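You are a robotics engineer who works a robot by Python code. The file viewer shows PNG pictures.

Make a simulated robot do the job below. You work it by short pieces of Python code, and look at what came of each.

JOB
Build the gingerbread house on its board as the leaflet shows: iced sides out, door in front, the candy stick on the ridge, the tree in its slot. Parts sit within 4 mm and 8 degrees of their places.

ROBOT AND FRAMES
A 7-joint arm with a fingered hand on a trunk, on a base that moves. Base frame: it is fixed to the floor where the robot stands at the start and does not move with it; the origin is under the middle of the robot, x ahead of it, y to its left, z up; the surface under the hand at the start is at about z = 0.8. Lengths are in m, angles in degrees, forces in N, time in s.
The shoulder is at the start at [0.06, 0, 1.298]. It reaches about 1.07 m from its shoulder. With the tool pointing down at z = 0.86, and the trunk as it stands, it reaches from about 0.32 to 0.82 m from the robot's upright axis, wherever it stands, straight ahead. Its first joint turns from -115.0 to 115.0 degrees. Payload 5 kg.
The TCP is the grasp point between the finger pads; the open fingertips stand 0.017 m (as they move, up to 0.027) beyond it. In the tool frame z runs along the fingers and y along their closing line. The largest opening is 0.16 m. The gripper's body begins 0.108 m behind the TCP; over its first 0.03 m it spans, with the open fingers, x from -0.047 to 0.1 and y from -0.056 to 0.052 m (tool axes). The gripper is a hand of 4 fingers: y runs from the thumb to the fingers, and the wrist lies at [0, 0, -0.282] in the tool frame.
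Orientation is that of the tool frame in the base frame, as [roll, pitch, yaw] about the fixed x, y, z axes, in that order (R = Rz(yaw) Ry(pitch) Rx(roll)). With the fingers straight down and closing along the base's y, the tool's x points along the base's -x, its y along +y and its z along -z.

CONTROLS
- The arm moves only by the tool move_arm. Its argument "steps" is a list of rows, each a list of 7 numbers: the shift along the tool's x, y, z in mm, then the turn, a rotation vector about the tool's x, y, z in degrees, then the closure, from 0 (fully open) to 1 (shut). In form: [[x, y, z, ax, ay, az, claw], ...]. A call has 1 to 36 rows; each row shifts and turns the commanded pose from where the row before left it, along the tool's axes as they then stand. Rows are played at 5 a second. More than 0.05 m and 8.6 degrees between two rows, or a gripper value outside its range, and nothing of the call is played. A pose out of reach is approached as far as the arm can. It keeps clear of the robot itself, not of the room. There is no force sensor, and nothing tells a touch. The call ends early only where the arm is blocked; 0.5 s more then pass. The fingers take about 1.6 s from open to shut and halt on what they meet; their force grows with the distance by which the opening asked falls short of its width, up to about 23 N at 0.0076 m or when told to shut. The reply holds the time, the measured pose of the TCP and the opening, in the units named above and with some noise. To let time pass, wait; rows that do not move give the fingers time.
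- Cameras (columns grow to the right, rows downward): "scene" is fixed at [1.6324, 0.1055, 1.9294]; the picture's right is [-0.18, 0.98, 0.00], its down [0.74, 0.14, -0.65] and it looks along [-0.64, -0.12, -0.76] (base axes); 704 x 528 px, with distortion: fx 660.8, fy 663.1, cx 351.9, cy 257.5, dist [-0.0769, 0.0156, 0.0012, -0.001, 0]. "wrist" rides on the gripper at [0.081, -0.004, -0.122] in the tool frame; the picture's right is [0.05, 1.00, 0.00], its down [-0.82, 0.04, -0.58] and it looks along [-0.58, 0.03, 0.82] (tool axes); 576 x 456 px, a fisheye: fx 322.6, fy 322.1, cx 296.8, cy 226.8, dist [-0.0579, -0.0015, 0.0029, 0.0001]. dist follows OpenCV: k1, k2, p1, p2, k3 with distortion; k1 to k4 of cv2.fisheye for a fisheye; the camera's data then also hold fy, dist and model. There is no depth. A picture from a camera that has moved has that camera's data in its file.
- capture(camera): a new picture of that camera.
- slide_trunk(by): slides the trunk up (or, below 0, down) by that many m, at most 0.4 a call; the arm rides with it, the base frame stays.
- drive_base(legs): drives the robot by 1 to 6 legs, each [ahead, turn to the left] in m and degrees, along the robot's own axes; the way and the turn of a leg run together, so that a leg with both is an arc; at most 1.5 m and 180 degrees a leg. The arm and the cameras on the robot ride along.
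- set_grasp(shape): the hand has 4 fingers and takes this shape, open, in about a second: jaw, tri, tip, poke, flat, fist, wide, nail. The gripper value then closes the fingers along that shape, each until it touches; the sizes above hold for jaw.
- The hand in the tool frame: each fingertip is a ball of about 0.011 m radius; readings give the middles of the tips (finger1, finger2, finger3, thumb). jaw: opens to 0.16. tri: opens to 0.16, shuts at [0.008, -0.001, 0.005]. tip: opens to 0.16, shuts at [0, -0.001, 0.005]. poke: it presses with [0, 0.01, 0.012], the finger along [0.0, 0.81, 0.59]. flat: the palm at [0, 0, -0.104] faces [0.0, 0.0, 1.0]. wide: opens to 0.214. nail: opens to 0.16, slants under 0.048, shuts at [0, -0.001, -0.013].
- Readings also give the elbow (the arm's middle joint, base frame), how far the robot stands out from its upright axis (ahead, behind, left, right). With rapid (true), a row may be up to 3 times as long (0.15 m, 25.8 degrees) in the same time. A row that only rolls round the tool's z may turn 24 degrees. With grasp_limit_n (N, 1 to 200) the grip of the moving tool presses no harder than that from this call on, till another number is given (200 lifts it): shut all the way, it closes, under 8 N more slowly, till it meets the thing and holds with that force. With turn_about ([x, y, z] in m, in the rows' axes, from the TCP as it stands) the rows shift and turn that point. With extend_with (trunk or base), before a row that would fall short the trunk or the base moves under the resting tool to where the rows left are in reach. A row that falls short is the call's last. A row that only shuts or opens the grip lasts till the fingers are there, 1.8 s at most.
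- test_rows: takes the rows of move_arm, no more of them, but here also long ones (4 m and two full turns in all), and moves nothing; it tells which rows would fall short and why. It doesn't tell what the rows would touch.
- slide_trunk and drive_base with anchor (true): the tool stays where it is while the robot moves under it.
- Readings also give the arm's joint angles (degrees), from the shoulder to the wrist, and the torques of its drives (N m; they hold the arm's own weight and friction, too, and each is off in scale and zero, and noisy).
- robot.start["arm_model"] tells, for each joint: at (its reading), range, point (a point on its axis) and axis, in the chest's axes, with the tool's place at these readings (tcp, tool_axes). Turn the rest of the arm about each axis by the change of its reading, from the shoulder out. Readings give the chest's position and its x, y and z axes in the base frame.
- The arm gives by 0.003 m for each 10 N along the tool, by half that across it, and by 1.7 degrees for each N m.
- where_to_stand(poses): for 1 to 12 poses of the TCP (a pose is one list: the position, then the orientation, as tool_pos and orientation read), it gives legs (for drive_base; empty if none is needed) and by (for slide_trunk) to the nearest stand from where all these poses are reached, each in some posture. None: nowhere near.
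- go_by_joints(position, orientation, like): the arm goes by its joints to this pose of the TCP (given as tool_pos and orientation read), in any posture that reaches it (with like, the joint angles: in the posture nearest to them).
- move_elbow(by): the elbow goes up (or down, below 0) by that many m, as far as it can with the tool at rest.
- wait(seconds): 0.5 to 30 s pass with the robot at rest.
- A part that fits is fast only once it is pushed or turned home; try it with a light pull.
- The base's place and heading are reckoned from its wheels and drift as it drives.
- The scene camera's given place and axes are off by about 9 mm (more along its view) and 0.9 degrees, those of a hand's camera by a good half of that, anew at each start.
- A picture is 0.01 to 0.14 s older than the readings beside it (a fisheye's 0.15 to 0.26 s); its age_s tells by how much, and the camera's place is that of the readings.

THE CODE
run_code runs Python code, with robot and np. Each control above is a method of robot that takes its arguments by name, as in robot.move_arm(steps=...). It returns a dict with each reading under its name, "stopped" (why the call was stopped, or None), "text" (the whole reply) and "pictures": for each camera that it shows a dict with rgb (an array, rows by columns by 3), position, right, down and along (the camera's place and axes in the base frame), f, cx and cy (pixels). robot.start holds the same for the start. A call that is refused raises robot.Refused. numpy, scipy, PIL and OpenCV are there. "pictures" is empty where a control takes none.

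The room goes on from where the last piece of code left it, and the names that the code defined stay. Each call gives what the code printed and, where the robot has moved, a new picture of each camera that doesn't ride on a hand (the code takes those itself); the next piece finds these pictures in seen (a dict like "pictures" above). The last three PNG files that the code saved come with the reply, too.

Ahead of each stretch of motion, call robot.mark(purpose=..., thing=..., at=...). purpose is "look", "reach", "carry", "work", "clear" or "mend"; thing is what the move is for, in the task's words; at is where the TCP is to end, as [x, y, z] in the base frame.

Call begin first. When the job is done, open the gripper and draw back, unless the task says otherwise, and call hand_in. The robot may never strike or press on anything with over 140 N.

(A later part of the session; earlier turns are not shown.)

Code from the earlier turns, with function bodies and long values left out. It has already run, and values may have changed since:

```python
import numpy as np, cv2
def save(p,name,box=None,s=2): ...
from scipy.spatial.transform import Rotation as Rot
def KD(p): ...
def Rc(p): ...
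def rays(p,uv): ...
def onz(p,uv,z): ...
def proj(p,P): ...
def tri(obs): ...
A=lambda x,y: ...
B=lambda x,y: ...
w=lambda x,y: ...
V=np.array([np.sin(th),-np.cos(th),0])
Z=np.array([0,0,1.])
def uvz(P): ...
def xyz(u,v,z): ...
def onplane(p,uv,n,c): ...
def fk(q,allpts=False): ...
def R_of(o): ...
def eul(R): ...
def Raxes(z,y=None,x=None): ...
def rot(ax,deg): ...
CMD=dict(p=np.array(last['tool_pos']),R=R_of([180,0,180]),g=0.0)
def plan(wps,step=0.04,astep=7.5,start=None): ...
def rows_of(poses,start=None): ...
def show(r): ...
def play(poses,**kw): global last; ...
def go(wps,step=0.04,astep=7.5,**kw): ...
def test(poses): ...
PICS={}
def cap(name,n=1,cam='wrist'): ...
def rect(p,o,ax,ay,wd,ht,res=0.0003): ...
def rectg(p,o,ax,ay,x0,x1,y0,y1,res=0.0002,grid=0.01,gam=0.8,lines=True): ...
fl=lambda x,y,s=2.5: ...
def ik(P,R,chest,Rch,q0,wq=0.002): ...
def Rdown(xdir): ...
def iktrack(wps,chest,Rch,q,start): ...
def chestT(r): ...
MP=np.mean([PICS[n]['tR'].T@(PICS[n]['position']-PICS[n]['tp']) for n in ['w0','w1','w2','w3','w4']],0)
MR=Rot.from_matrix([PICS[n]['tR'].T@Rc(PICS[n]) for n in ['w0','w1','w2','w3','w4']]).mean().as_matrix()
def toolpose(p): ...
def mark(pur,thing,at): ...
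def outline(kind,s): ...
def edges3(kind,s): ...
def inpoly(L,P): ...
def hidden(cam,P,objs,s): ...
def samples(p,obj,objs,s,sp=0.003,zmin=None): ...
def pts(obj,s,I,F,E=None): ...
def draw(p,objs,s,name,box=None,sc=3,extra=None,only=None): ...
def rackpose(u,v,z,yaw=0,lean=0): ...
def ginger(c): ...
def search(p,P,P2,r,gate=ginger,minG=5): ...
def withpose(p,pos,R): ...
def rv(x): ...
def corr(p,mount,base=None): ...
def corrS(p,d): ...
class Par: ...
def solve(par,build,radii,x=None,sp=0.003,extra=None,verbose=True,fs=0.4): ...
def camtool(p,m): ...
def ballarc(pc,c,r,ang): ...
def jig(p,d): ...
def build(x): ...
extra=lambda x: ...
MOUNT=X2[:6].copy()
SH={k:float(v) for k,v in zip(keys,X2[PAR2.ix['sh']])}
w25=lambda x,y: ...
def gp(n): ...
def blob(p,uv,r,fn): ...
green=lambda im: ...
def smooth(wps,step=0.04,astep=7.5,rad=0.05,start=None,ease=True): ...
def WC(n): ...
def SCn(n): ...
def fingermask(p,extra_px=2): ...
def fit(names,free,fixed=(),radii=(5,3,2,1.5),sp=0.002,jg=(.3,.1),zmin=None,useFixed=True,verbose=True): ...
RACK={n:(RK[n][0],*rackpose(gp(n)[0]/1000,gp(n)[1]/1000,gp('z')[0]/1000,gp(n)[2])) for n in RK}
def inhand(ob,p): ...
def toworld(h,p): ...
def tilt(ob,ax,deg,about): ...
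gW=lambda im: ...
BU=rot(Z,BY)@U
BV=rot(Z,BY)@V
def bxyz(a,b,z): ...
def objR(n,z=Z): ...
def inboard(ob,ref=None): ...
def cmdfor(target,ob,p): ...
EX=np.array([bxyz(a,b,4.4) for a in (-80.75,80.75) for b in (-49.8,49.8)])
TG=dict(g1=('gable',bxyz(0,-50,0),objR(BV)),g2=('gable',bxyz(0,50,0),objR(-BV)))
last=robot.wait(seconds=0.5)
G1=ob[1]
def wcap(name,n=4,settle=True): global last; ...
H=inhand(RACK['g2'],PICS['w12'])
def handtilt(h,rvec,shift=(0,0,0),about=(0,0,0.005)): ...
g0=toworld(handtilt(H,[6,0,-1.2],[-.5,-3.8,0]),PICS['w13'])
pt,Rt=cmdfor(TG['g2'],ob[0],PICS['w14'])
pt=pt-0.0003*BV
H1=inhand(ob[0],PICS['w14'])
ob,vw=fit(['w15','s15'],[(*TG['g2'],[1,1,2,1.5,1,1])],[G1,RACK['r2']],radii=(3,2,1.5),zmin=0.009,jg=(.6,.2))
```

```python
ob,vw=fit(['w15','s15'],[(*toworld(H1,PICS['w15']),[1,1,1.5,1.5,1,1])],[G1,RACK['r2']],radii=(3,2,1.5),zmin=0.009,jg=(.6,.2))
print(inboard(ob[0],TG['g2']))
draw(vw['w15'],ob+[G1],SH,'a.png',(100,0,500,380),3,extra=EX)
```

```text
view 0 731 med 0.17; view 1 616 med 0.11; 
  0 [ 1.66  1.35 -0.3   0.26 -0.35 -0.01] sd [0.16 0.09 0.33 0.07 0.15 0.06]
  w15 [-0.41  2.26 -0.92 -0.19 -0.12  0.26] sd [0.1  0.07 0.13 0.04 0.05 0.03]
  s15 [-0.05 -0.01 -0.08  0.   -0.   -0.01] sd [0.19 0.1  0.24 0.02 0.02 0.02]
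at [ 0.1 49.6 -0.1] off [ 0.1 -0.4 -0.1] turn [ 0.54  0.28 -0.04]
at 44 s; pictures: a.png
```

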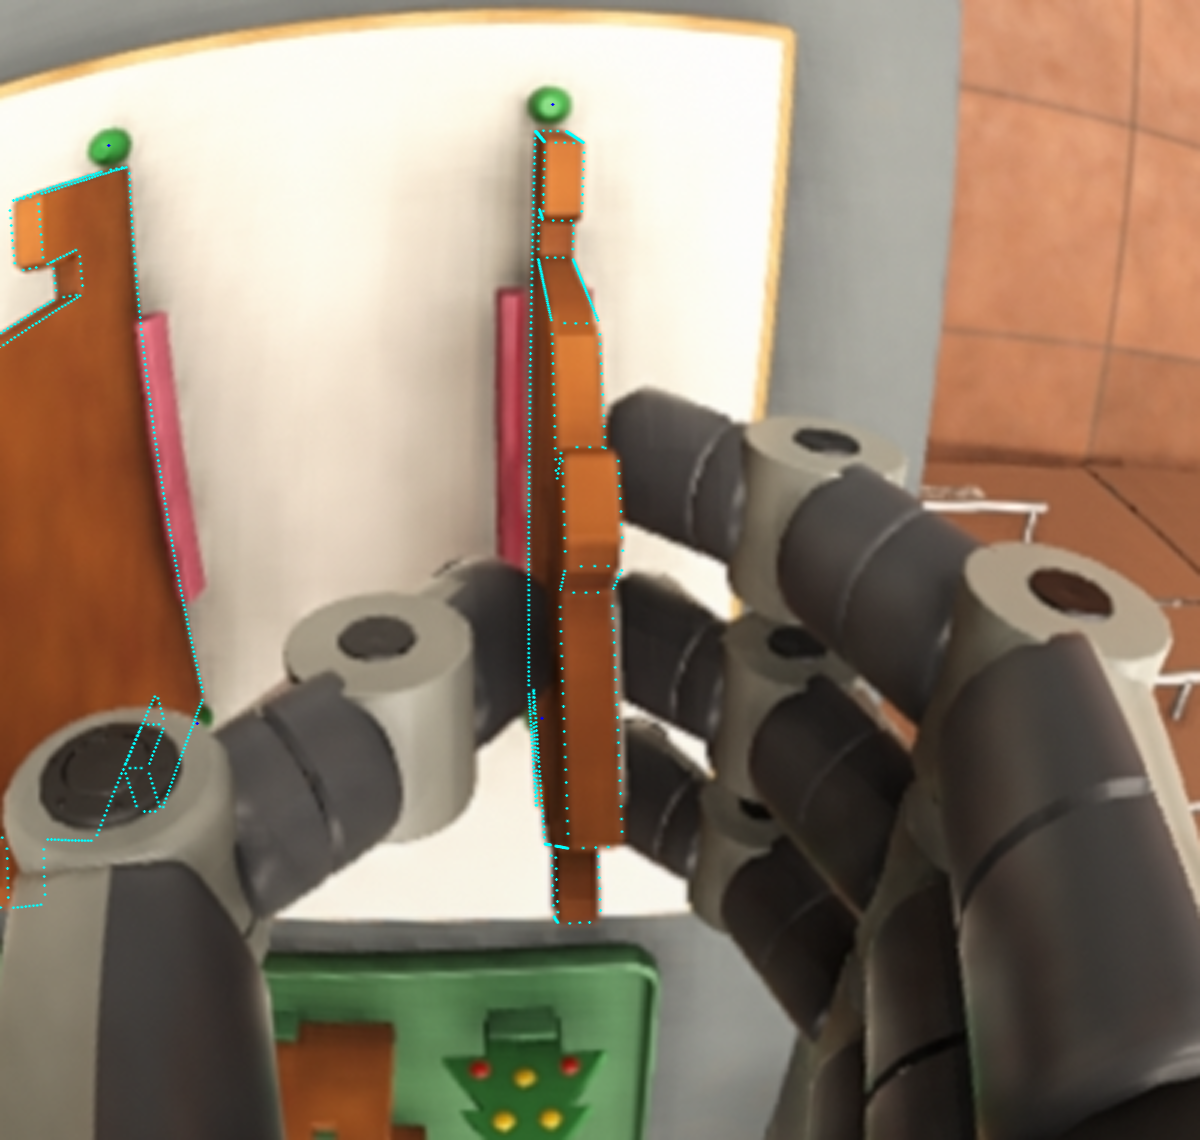

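```python
X_,e=tri([(WC('w5'),w25(455,680)),(WC('w6'),w25(212,615)),(WC('w7'),w25(140,778)),(WC('w4'),w25(1012,410))]);print('pin tip',uvz(X_),e)
X_,e=tri([(WC('w5'),w25(610,692)),(WC('w4'),w25(1136,328))]);print('other leaflet corner',uvz(X_),e)
X_,e=tri([(WC('w6'),w25(90,542)),(WC('w4'),w25(906,472))]);print('cube top',uvz(X_),e)
LEAN=rv([4.,0,0])
def pinch(ob,height,xdir):
    """tool pose that pinches a standing plate at this height, pre-leaned as the fingertips hold it"""
    k,o,R=ob;x=R[:,0]*np.sign(R[:,0]@xdir);Rt=Raxes(-R[:,2],x=x)@LEAN.T
    return o+height*R[:,2]-Rt@np.array([0,-0.0012,0.005]),Rt
pg,Rg=pinch(RACK['wA'],0.054,V);print(uvz(pg),eul(Rg))
p0=CMD['p'].copy();s1=dict(p=p0,R=CMD['R'],g=0.78)
ps2=smooth([(p0+0.08*Z,None,0.78),(xyz(.52,.72,1.0),rot(Z,55)@Rg,0.78),(xyz(.25,.615,0.975),Rg,0.78),(pg+0.055*Z,Rg,0.78)],start=s1,rad=0.03)
test(ps2)
```

```text
pin tip [0.0992 0.5469 0.8872] [0.0021, 0.0002, 0.0015, 0.0007]
other leaflet corner [0.1382 0.6432 0.812 ] [0.0006, 0.0006]
cube top [0.0226 0.5146 0.8817] [0.0009, 0.0009]
[0.2087 0.6064 0.8638] [176.       0.     -43.3857]
every row is in reach
fingertips at the last pose, as now bent (base frame): [[0.606, -0.279, 0.913], [0.583, -0.259, 0.914], [0.561, -0.238, 0.914], [0.6, -0.24, 0.916]]
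at 44 s; pictures: scene
```

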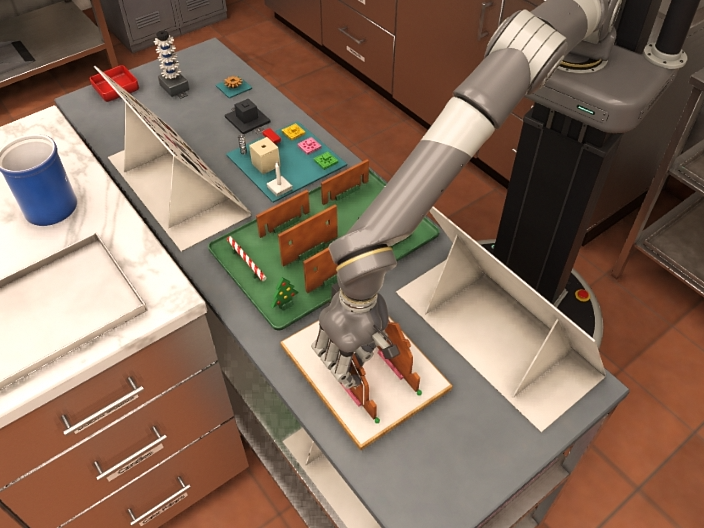

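```python
mark('clear','window gable',p0+0.08*Z)
play(plan([(None,None,0.78)]))
mark('reach','side wall',pg)
play(ps2)
wcap('w16');cap('s16',4,'scene')
ob,vw=fit(['w16','s16'],[(*RACK['wA'],[1,1,1,.3,.3,.5]),(*TG['g1'],[1,1,.3,2,.3,1]),(*TG['g2'],[1,1,.3,2,.3,1])],[RACK[k] for k in ('r1','r2','wB')],radii=(4,3,2,1.5),zmin=0.011,sp=0.003,jg=(1.5,.3))
G1,G2=ob[1:];print(inboard(G1,TG['g1']));print(inboard(G2,TG['g2']),uvz(ob[0][1]))
def truetool(p):
    R=Rc(p)@MR.T@rv(MOUNT[3:]).T;return np.array(p['position'])-R@(MP+MOUNT[:3]/1000),R
def toolerr(p):
    tp,tR=truetool(p);e=tp-p['cp'];print('true tool minus cmd',uvz(e)*1000,uvz(np.degrees(Rot.from_matrix(tR@p['cR'].T).as_rotvec())));return e
e=toolerr(vw['w16'])
draw(vw['w16'],ob+[RACK[k] for k in ('r1','r2','wB')],SH,'a.png',None,2.5);draw(vw['s16'],ob,SH,'b.png',(320,290,450,440),7,extra=EX)
```

```text
t 45.5 pos [1.0122, -0.0206, 0.9115] uvz [0.661  0.7668 0.9115] ori [175.5, 0.2, 43.7] w 0.0346 stopped None
  q [-9.7, 70.9, -19.0, 57.2, 5.2, 59.1, -8.1] tq [0.12, -33.94, -4.63, -9.87, 0.12, -0.16, 0.21]
  err mm [-0.2174 -0.4974  0.6358] deg [-0.1631  0.1947 -0.0294]
t 49.5 pos [0.5896, -0.2502, 0.9186] uvz [0.2078 0.6058 0.9186] ori [175.9, -0.2, -43.3] w 0.0347 stopped None
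  q [15.0, 63.0, -35.8, 84.6, 28.3, 51.3, 25.2] tq [0.66, -28.94, -9.21, -7.28, 0.04, -0.2, 0.11]
  err mm [-0.9343 -0.2474 -0.1656] deg [-0.21   -0.0768  0.0855]
w16 tool [0.2084 0.6065 0.9199] minus cmd mm [-0.2488  0.1177  1.1068] deg [-0.2384 -0.124   0.0706] w 0.0347
view 0 731 med 0.15; view 1 1394 med 0.11; 
  0 [-0.05  0.04  0.08  0.08  0.02  0.01] sd [0.22 0.13 0.34 0.13 0.22 0.07]
  1 [-0.17 -0.11 -0.   -0.09  0.02 -0.29] sd [0.29 0.25 0.29 0.18 0.21 0.15]
  2 [ 0.03  0.08 -0.01  0.11 -0.02 -0.1 ] sd [0.32 0.23 0.29 0.17 0.23 0.15]
  w16 [ 0.74 -2.34  0.46 -0.12 -0.14  0.13] sd [0.16 0.08 0.2  0.06 0.08 0.03]
  s16 [-0.01 -0.04  0.02  0.   -0.   -0.  ] sd [0.21 0.1  0.22 0.02 0.02 0.02]
at [  0.2 -50.2  -0. ] off [ 0.2 -0.2 -0. ] turn [ 0.09  0.02 -0.29]
at [ 0.1 49.8 -0. ] off [ 0.1 -0.2 -0. ] turn [ 0.11  0.02 -0.1 ] [0.2096 0.6063 0.8048]
true tool minus cmd [-1.5012  2.2265  1.5705] [-0.4261 -0.118   0.197 ]
at 50 s; pictures: scene, a.png, b.png
```

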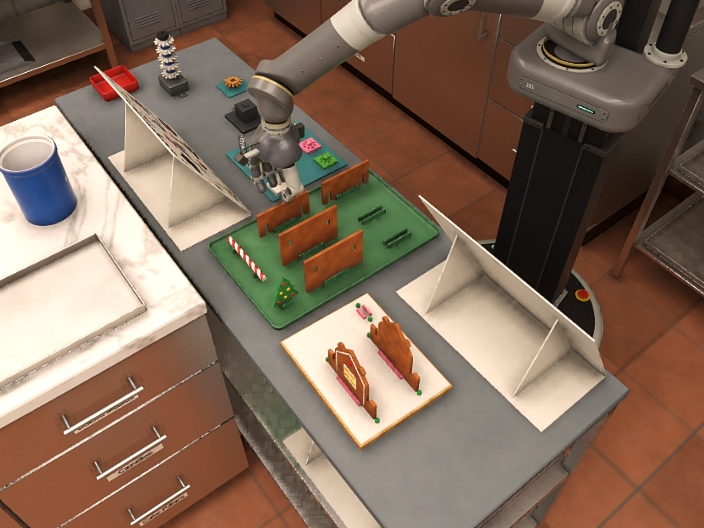

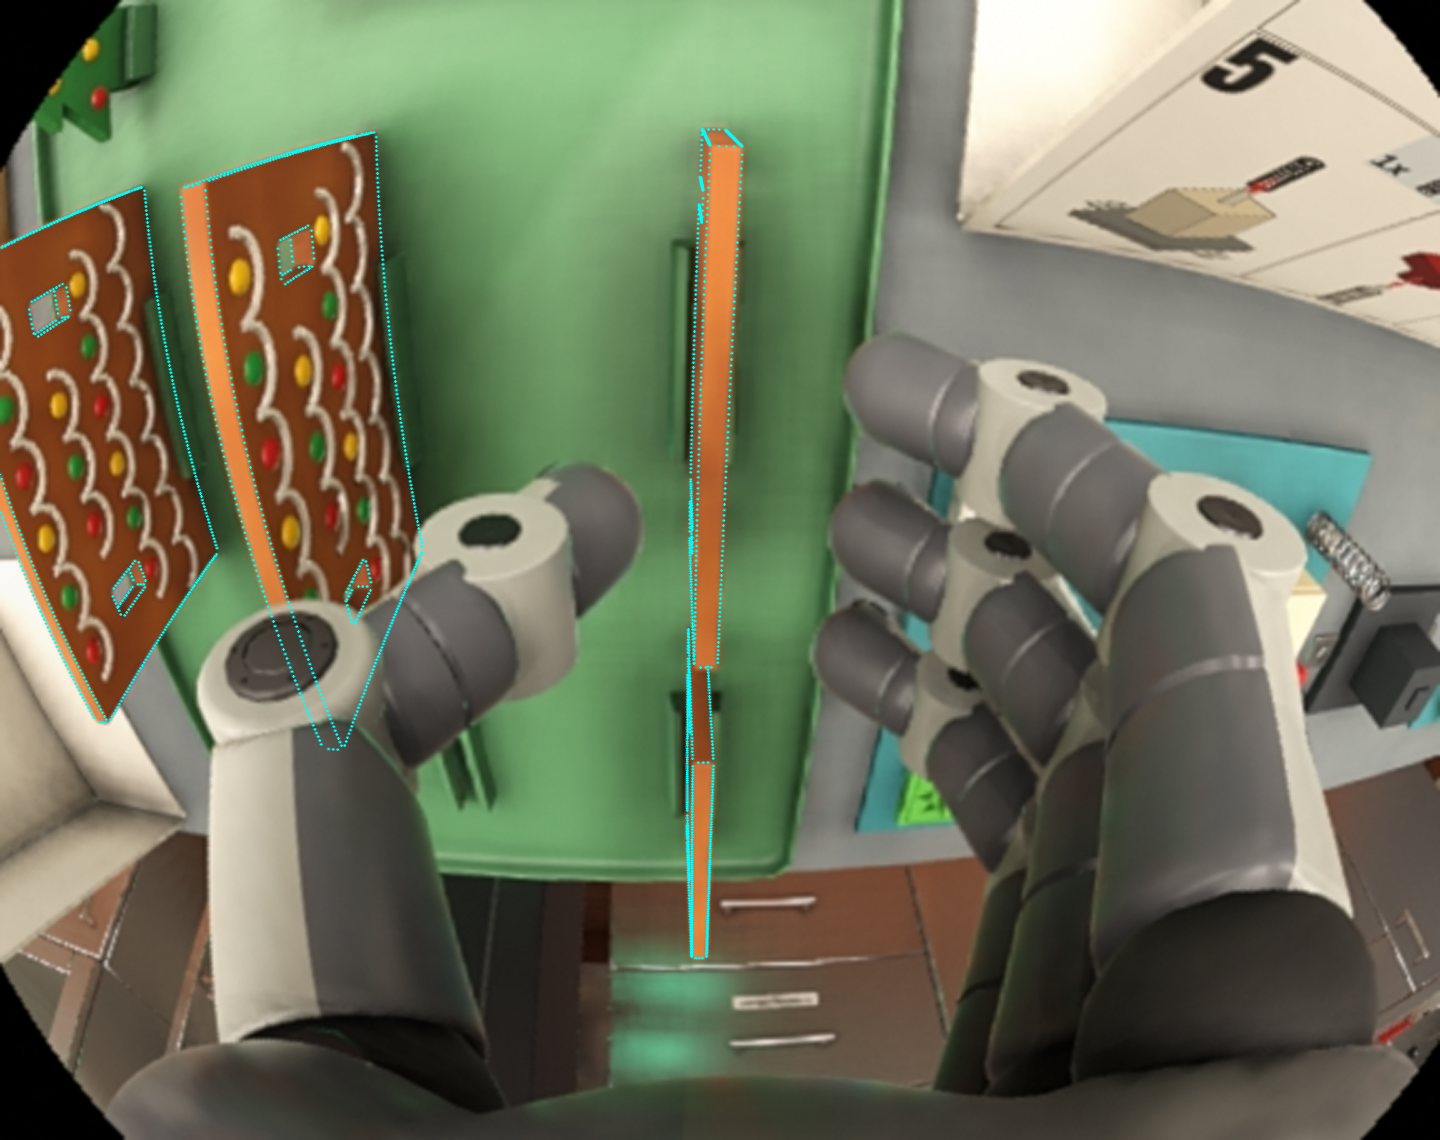

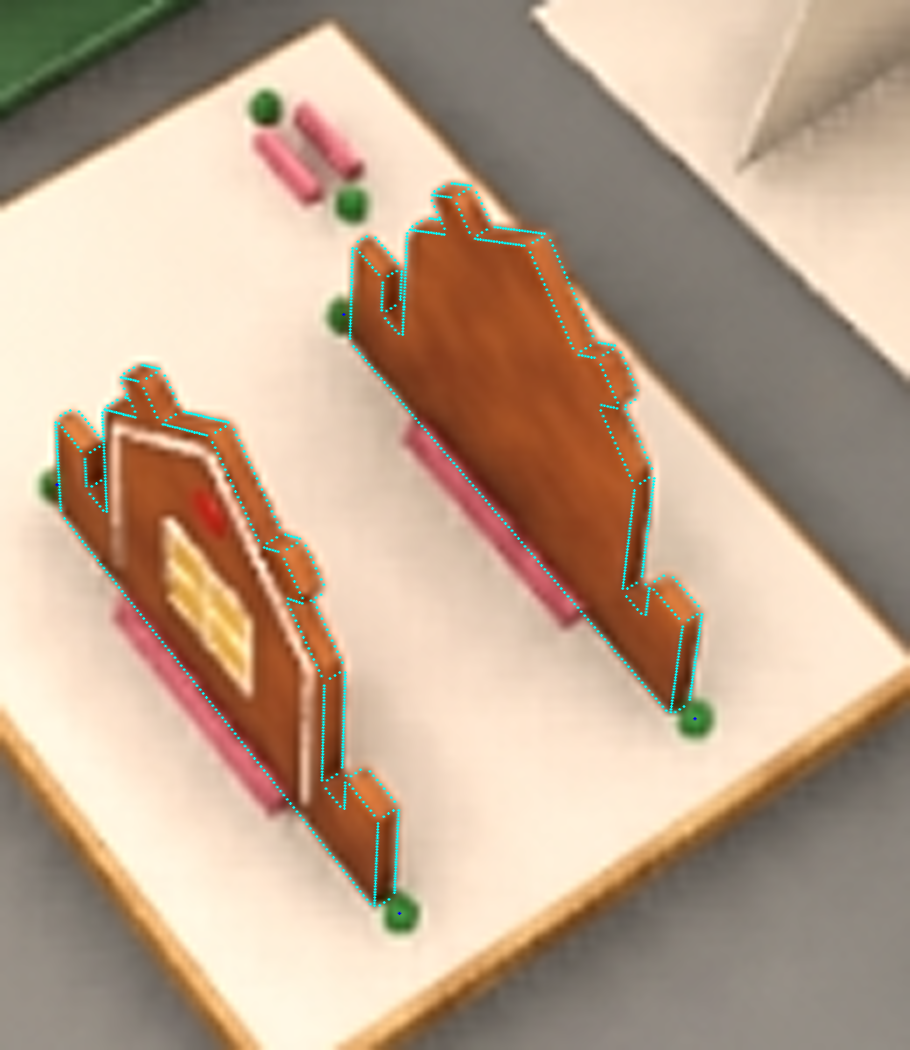

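```python
TG['w-']=('wall',bxyz(-55,0,0),objR(BU));TG['w+']=('wall',bxyz(55,0,0),objR(-BU))
pg,Rg=pinch(ob[0],0.054,V);Hn=('wall',Rg.T@(ob[0][1]-pg),Rg.T@ob[0][2]);pg=pg-e*[1,1,0.5]
mark('reach','side wall',pg)
go([(pg+0.008*Z,Rg,0.82,0.025),(pg,Rg,0.82),(None,None,1.0)],grasp_limit_n=12)
print(last['fingertips'])
def toolfor(target,h):
    R=target[2]@h[2].T;return target[1]-R@h[1],R
pt,Rt=toolfor(TG['w-'],Hn);pt=pt-e*[1,1,0.5]
wcap('w17',settle=False);save(PICS['w17'],'a.png',(150,0,500,400),2.5)
ps=smooth([(CMD['p']+0.125*Z,None,1),(xyz(.47,.69,.995),Rt,1),(pt+0.1*Z-0.012*BU,Rt,1),(pt+0.06*Z-0.003*BU,Rt,1)],rad=0.025)
test(ps);print(uvz(pt),eul(Rt))
```

```text
t 52.5 pos [0.5891, -0.2476, 0.8626] uvz [0.2094 0.6037 0.8626] ori [175.9, -0.1, -43.3] w 0.0019 stopped None
  q [16.7, 68.4, -33.1, 82.5, 31.7, 46.9, 25.7] tq [-0.06, -29.09, -7.96, -6.52, 0.16, -0.16, 0.21]
  err mm [-0.7525 -0.2873 -0.4636] deg [-0.2102  0.0363  0.0764]
[[0.0303, 0.0107, 0.007], [-0.0002, 0.0107, 0.0066], [-0.0296, 0.011, 0.0068], [-0.0003, -0.016, 0.005]]
w17 tool [0.2093 0.6039 0.8632] minus cmd mm [-0.8612 -0.177   0.1003] deg [-0.1904 -0.2087  0.061 ] w 0.0019
every row is in reach
fingertips at the last pose, as now bent (base frame): [[0.944, -0.052, 0.931], [0.923, -0.031, 0.931], [0.902, -0.01, 0.931], [0.942, -0.012, 0.931]]
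[0.6091 0.7081 0.8763] [176.       0.     -45.3665]
at 52 s; pictures: scene, a.png
```

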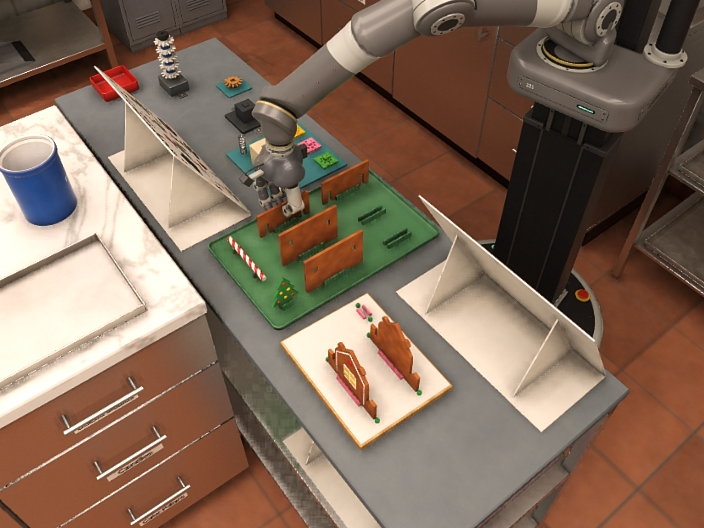

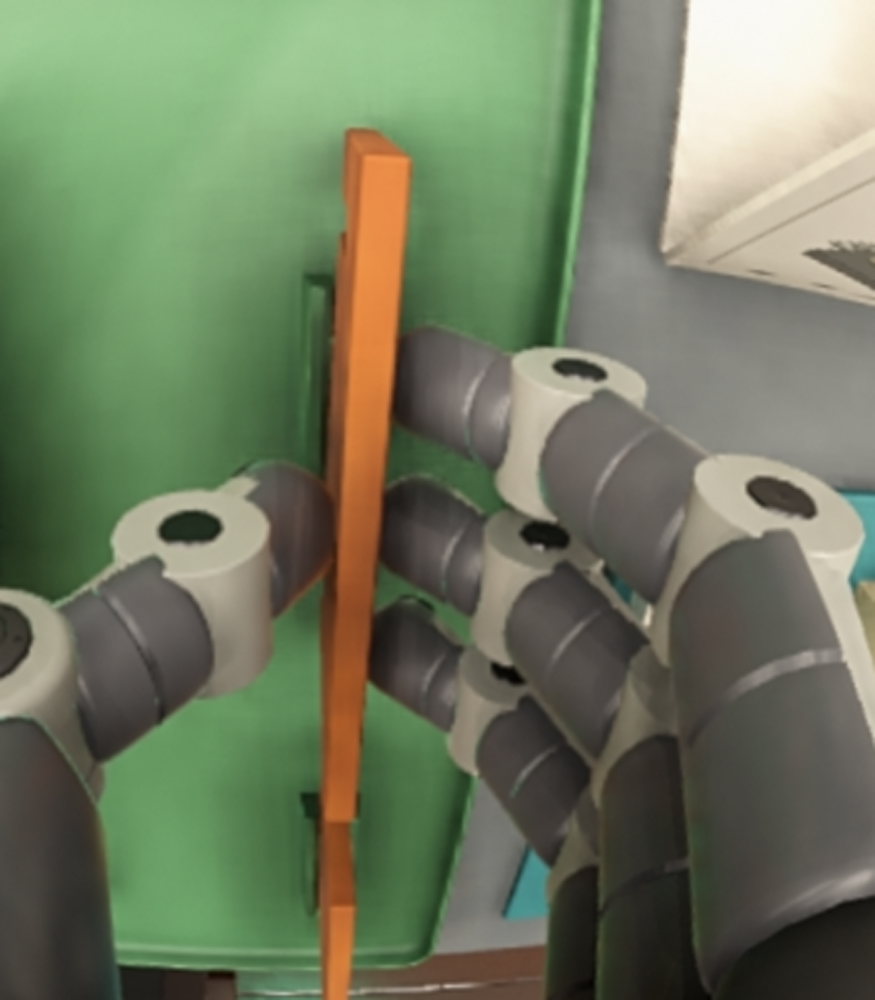

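```python
mark('carry','side wall',pt)
play(ps)
wcap('w18');cap('s18',4,'scene');print(last['fingertips'])
g0=toworld(handtilt(Hn,[0,0,0],[0,-1,0]),PICS['w18'])
ob,vw=fit(['w18','s18'],[(*g0,[2,2,2,3,1.5,1.5])],[G1,G2],radii=(5,4,3,2,1.5),jg=(1.5,.3))
print(inboard(ob[0],TG['w-']));toolerr(vw['w18'])
draw(vw['w18'],ob+[G1,G2],SH,'a.png',(80,0,500,380),3,extra=EX);draw(vw['s18'],ob+[G1,G2],SH,'b.png',(300,270,450,440),7,extra=EX)
```

```text
t 56.2 pos [0.9334, -0.0212, 0.9355] uvz [0.6079 0.7086 0.9355] ori [175.9, -0.3, -45.4] w 0.0008 stopped None
  q [-21.1, 68.2, -40.5, 72.2, 24.3, 64.6, 63.8] tq [0.76, -31.18, -9.11, -7.82, 0.1, -0.17, 0.21]
  err mm [ 1.7064  0.9521 -0.7863] deg [-0.2838 -0.1395 -0.0337]
w18 tool [0.6079 0.7092 0.9344] minus cmd mm [ 1.8034  1.2233 -1.854 ] deg [-0.3217 -0.0169  0.047 ] w 0.0008
[[0.0292, 0.0116, 0.0061], [-0.0002, 0.0107, 0.0066], [-0.0296, 0.011, 0.0068], [-0.0006, -0.0138, 0.0049]]
view 0 772 med 0.17; view 1 974 med 0.15; 
  0 [ 0.78 -2.37  3.17  1.08 -0.1  -0.86] sd [0.14 0.08 0.28 0.09 0.22 0.06]
  w18 [-0.96 -1.09  1.99 -0.03  0.1   0.22] sd [0.07 0.07 0.14 0.06 0.06 0.04]
  s18 [ 0.09 -0.11 -0.03  0.   -0.    0.  ] sd [0.18 0.1  0.25 0.02 0.02 0.02]
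at [-55.5  -0.   60.5] off [-0.5 -0.  60.5] turn [-0.42  1.09 -0.81]
true tool minus cmd [0.3573 1.2308 0.1323] [-0.269  -0.1094  0.2646]
at 57 s; pictures: scene, a.png, b.png
```

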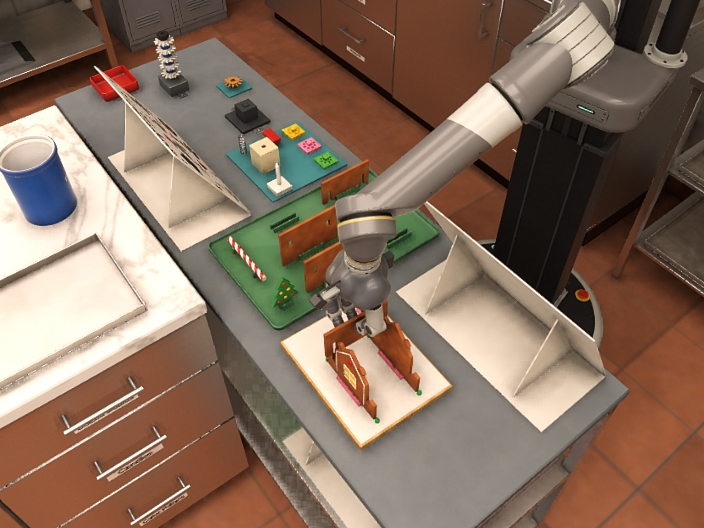

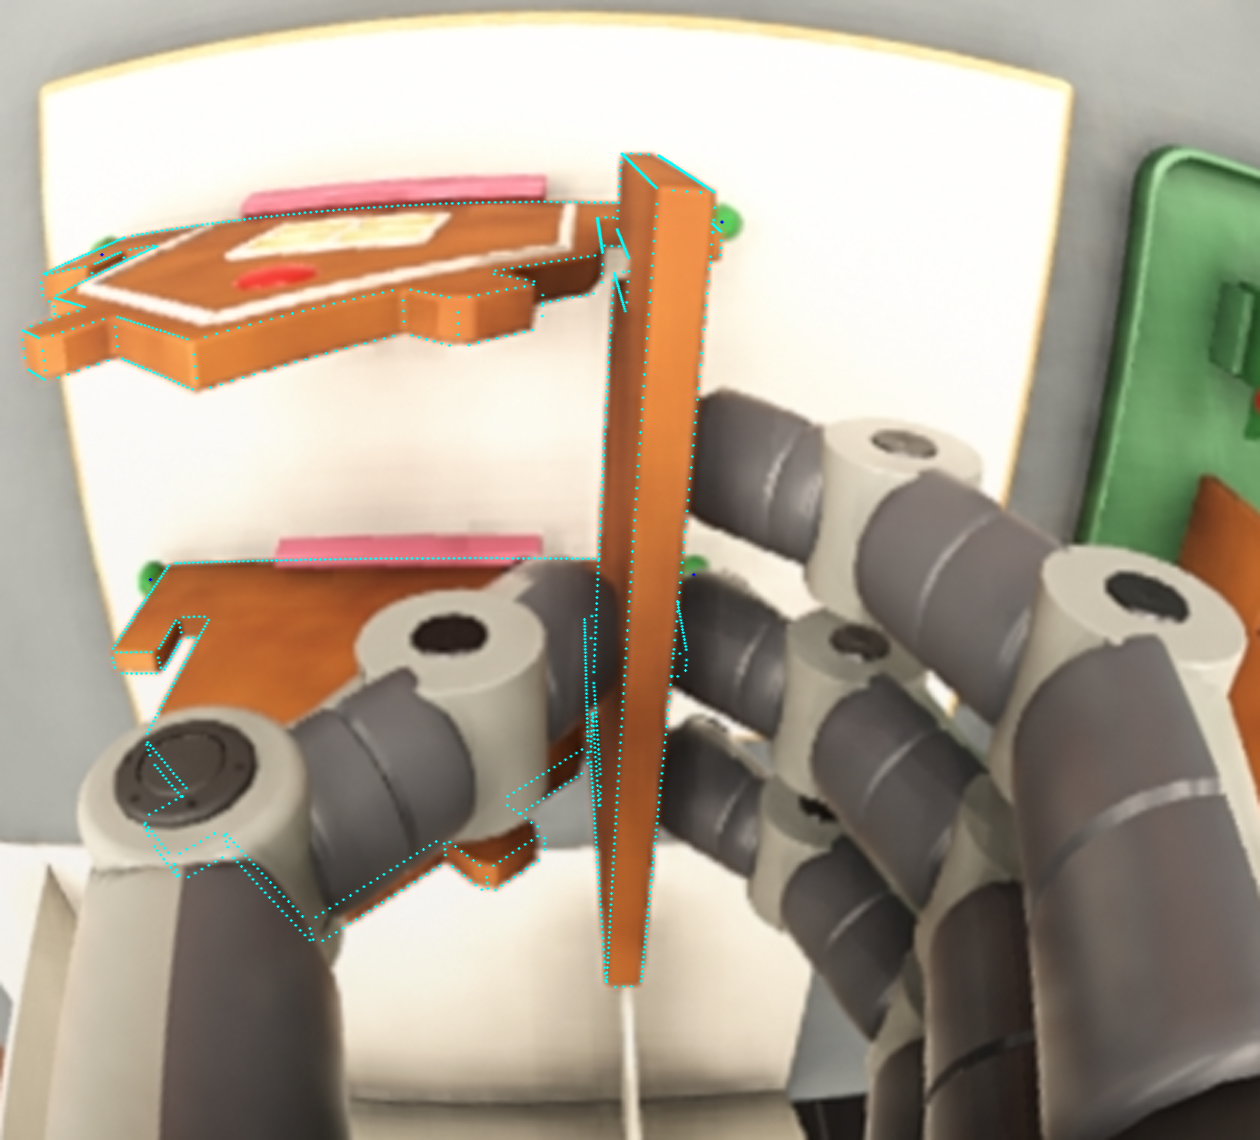

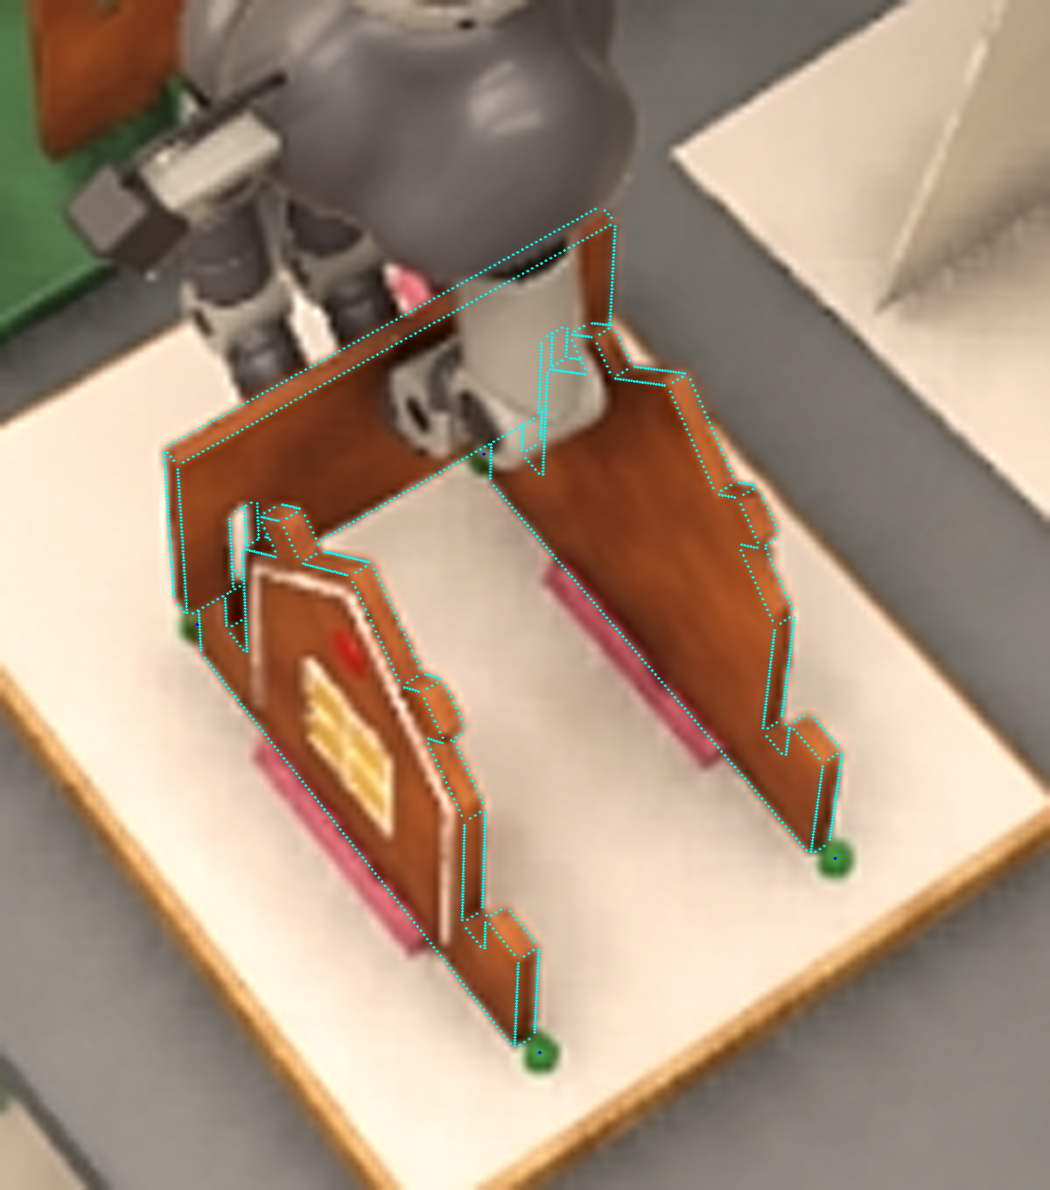

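```python
TG['w-']=('wall',bxyz(-54.6,-0.2,0),objR(BU));TG['w+']=('wall',bxyz(54.9,-0.2,0),objR(-BU))
def hand_of(ob,p):
    tp,tR=truetool(p);return (ob[0],tR.T@(ob[1]-tp),tR.T@ob[2])
def guess(h,name,e=np.zeros(3)):
    p=PICS[name];return (h[0],p['cp']+e+p['cR']@h[1],p['cR']@h[2])
def cmdhand(ob,name):
    p=PICS[name];return (ob[0],p['cR'].T@(ob[1]-p['cp']),p['cR'].T@ob[2])
Hc=cmdhand(ob[0],'w18');pt,Rt=cmdfor(TG['w-'],ob[0],PICS['w18'])
go([(pt+0.035*Z,Rt,1,0.01)])
def fitheld(wn,sn,Hc,fixed,sig=(1.5,1.5,1.5,1.5,1,1),radii=(4,3,2,1.5),**kw):
    # start the wrist view from the commanded pose, so that the held part lies right in it
    p=PICS[wn];g0=guess(Hc,wn)
    tp,tR=p['cp']+ERR[0],ERR[1]@p['cR'];q=withpose(p,tp+tR@MP,tR@MR);p.update({k:q[k] for k in ('position','right','down','along')})
    return fit([wn,sn],[(*g0,list(sig))],fixed,radii=radii,jg=(1.2,.25),**kw)
def seterr(p):
    tp,tR=truetool(p);ERR[:]=[tp-p['cp'],tR@p['cR'].T]
ERR=[None,None];seterr(vw['w18'])
wcap('w19');cap('s19',4,'scene')
ob,vw=fitheld('w19','s19',Hc,[G1,G2]);print(inboard(ob[0],TG['w-']))
draw(vw['w19'],ob+[G1,G2],SH,'a.png',(80,0,500,380),3,extra=EX);draw(vw['s19'],ob+[G1,G2],SH,'b.png',(300,270,450,440),7,extra=EX)
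```

```text
t 57.6 pos [0.9318, -0.0218, 0.9099] uvz [0.6064 0.7078 0.9099] ori [174.8, 0.7, -44.7] w 0.0009 stopped None
  q [-20.6, 71.4, -40.1, 69.6, 24.0, 64.6, 64.6] tq [0.38, -31.03, -9.54, -7.25, 0.02, -0.1, 0.25]
  err mm [-1.4812 -0.8062 -0.9583] deg [ 0.1068  0.2711 -0.1409]
w19 tool [0.6075 0.7084 0.9117] minus cmd mm [-0.5146  0.0356  0.8241] deg [ 0.2759 -0.1092 -0.1729] w 0.0009
view 0 850 med 0.18; view 1 885 med 0.18; 
  0 [-0.12 -1.55  0.43 -0.14  0.55 -0.24] sd [0.14 0.07 0.29 0.09 0.23 0.06]
  w19 [-1.08 -1.2   0.39  0.45  0.43 -0.21] sd [0.05 0.06 0.11 0.05 0.05 0.03]
  s19 [ 0.16 -0.21  0.05  0.01  0.    0.  ] sd [0.18 0.1  0.25 0.02 0.02 0.02]
at [-56.2  -0.7  35.4] off [-1.6 -0.5 35.4] turn [ 0.55 -0.14 -0.24]
at 58 s; pictures: scene, a.png, b.png
```

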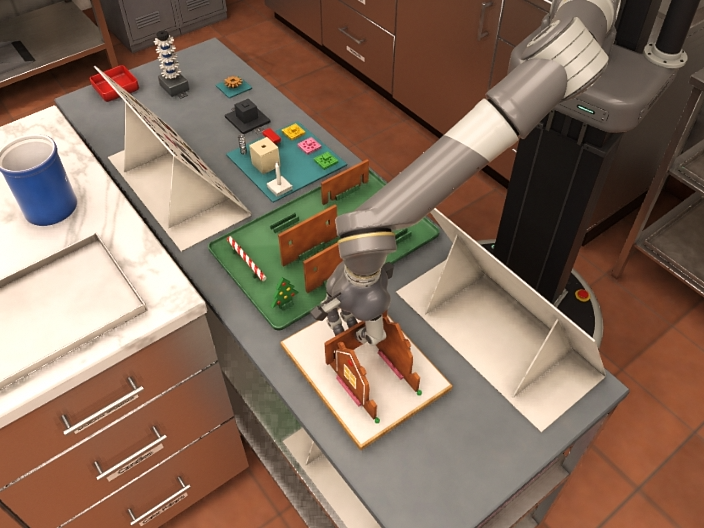

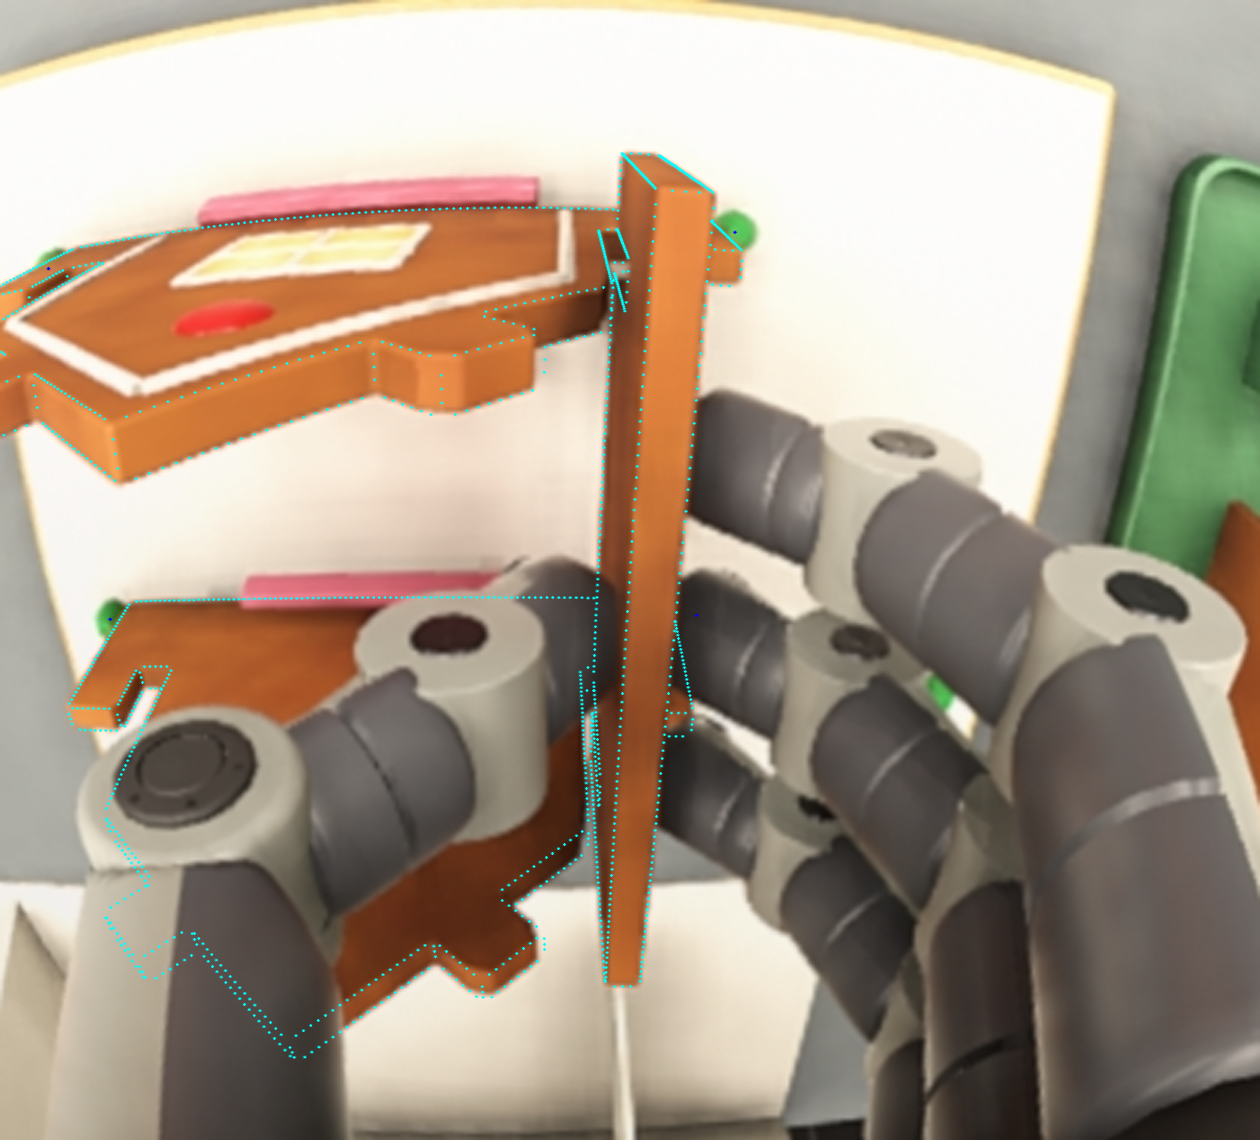

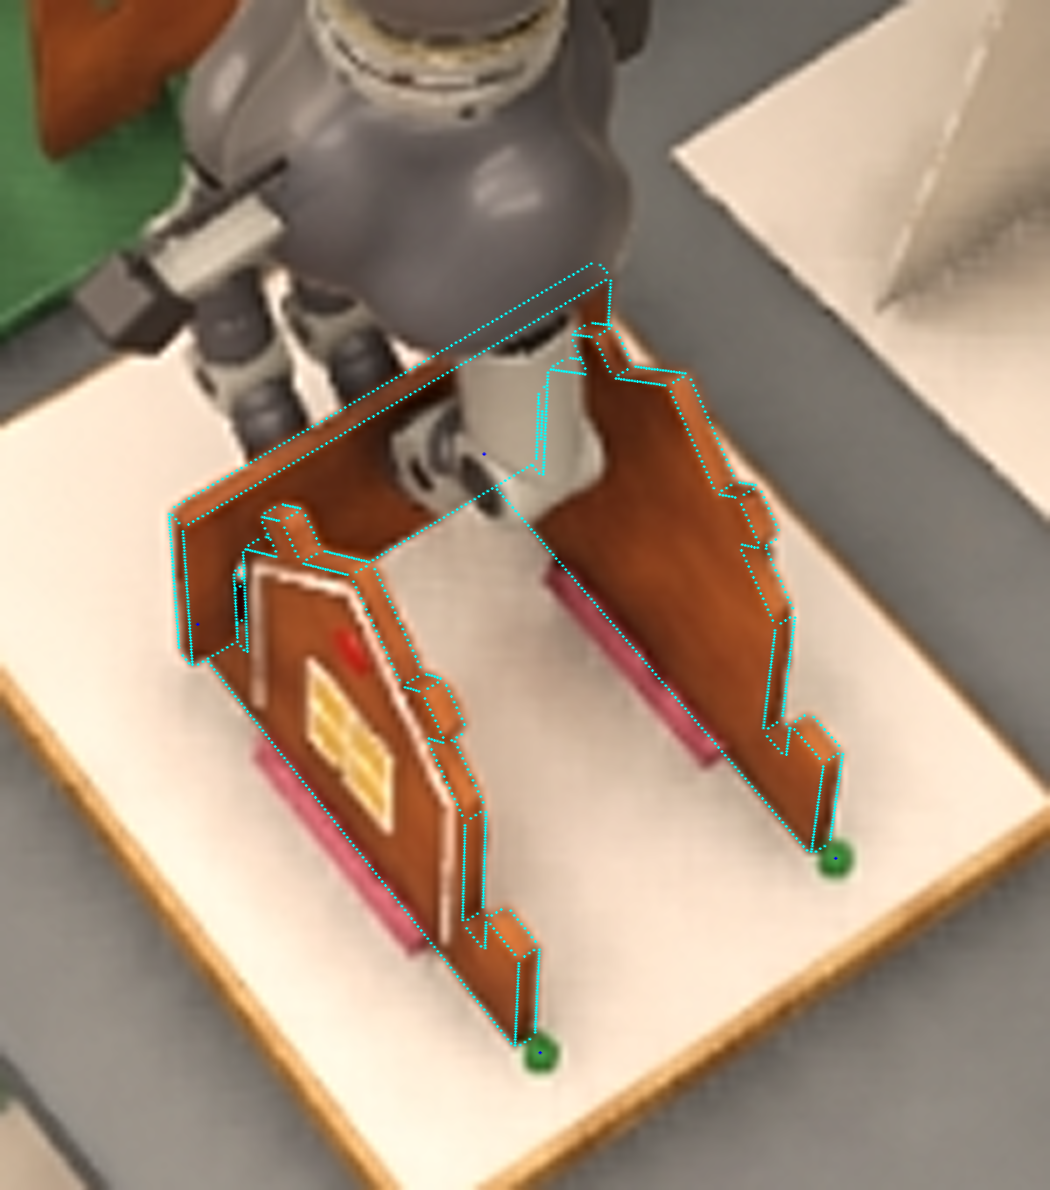

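```python
Hc=cmdhand(ob[0],'w19');seterr(vw['w19']);pt,Rt=cmdfor(TG['w-'],ob[0],PICS['w19'])
r=go([(pt+0.031*Z,Rt,1,0.005),(pt+0.009*Z,Rt,1,0.006)])
if r['tool_pos'][2]-CMD['p'][2]<0.003:
    go([(pt-0.0005*Z,Rt,1,0.005)])
wcap('w20');cap('s20',4,'scene')
ob,vw=fitheld('w20','s20',Hc,[G1,G2]);print(inboard(ob[0],TG['w-']))
draw(vw['w20'],ob+[G1,G2],SH,'a.png',(80,0,500,380),3,extra=EX);draw(vw['s20'],ob+[G1,G2],SH,'b.png',(300,270,450,440),7,extra=EX)
```

```text
t 59.5 pos [0.9336, -0.0205, 0.8839] uvz [0.6086 0.7083 0.8839] ori [175.1, -0.1, -44.2] w 0.0009 stopped None
  q [-20.3, 73.5, -39.0, 69.3, 26.1, 61.3, 65.0] tq [0.02, -31.53, -9.41, -6.93, -0.03, -0.21, 0.14]
  err mm [-0.675  -0.6198 -0.5162] deg [ 0.0529 -0.0294  0.1199]
t 60.1 pos [0.9332, -0.0205, 0.8767] uvz [0.6083 0.708  0.8767] ori [175.1, -0.1, -44.2] w 0.0009 stopped None
  q [-20.0, 74.4, -38.7, 68.6, 26.4, 60.8, 65.3] tq [0.36, -29.81, -8.61, -6.55, 0.11, -0.14, 0.25]
  err mm [-1.075  -0.6198  1.7838] deg [ 0.0529 -0.0294  0.1199]
w20 tool [0.6098 0.7087 0.8772] minus cmd mm [0.3235 0.3694 2.3006] deg [ 0.1104 -0.047   0.0315] w 0.0009
view 0 765 med 0.18; view 1 776 med 0.14; 
  0 [ 0.09 -0.12  1.07  0.14 -0.2   0.2 ] sd [0.14 0.08 0.3  0.09 0.23 0.06]
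  w20 [-0.19 -0.05  0.92 -0.2  -0.24  0.25] sd [0.05 0.05 0.08 0.04 0.04 0.03]
  s20 [ 0.15 -0.03 -0.09  0.    0.    0.  ] sd [0.18 0.11 0.25 0.02 0.02 0.02]
at [-54.6   0.    0.6] off [-0.   0.2  0.6] turn [-0.2   0.14  0.2 ]
at 61 s; pictures: scene, a.png, b.png
```

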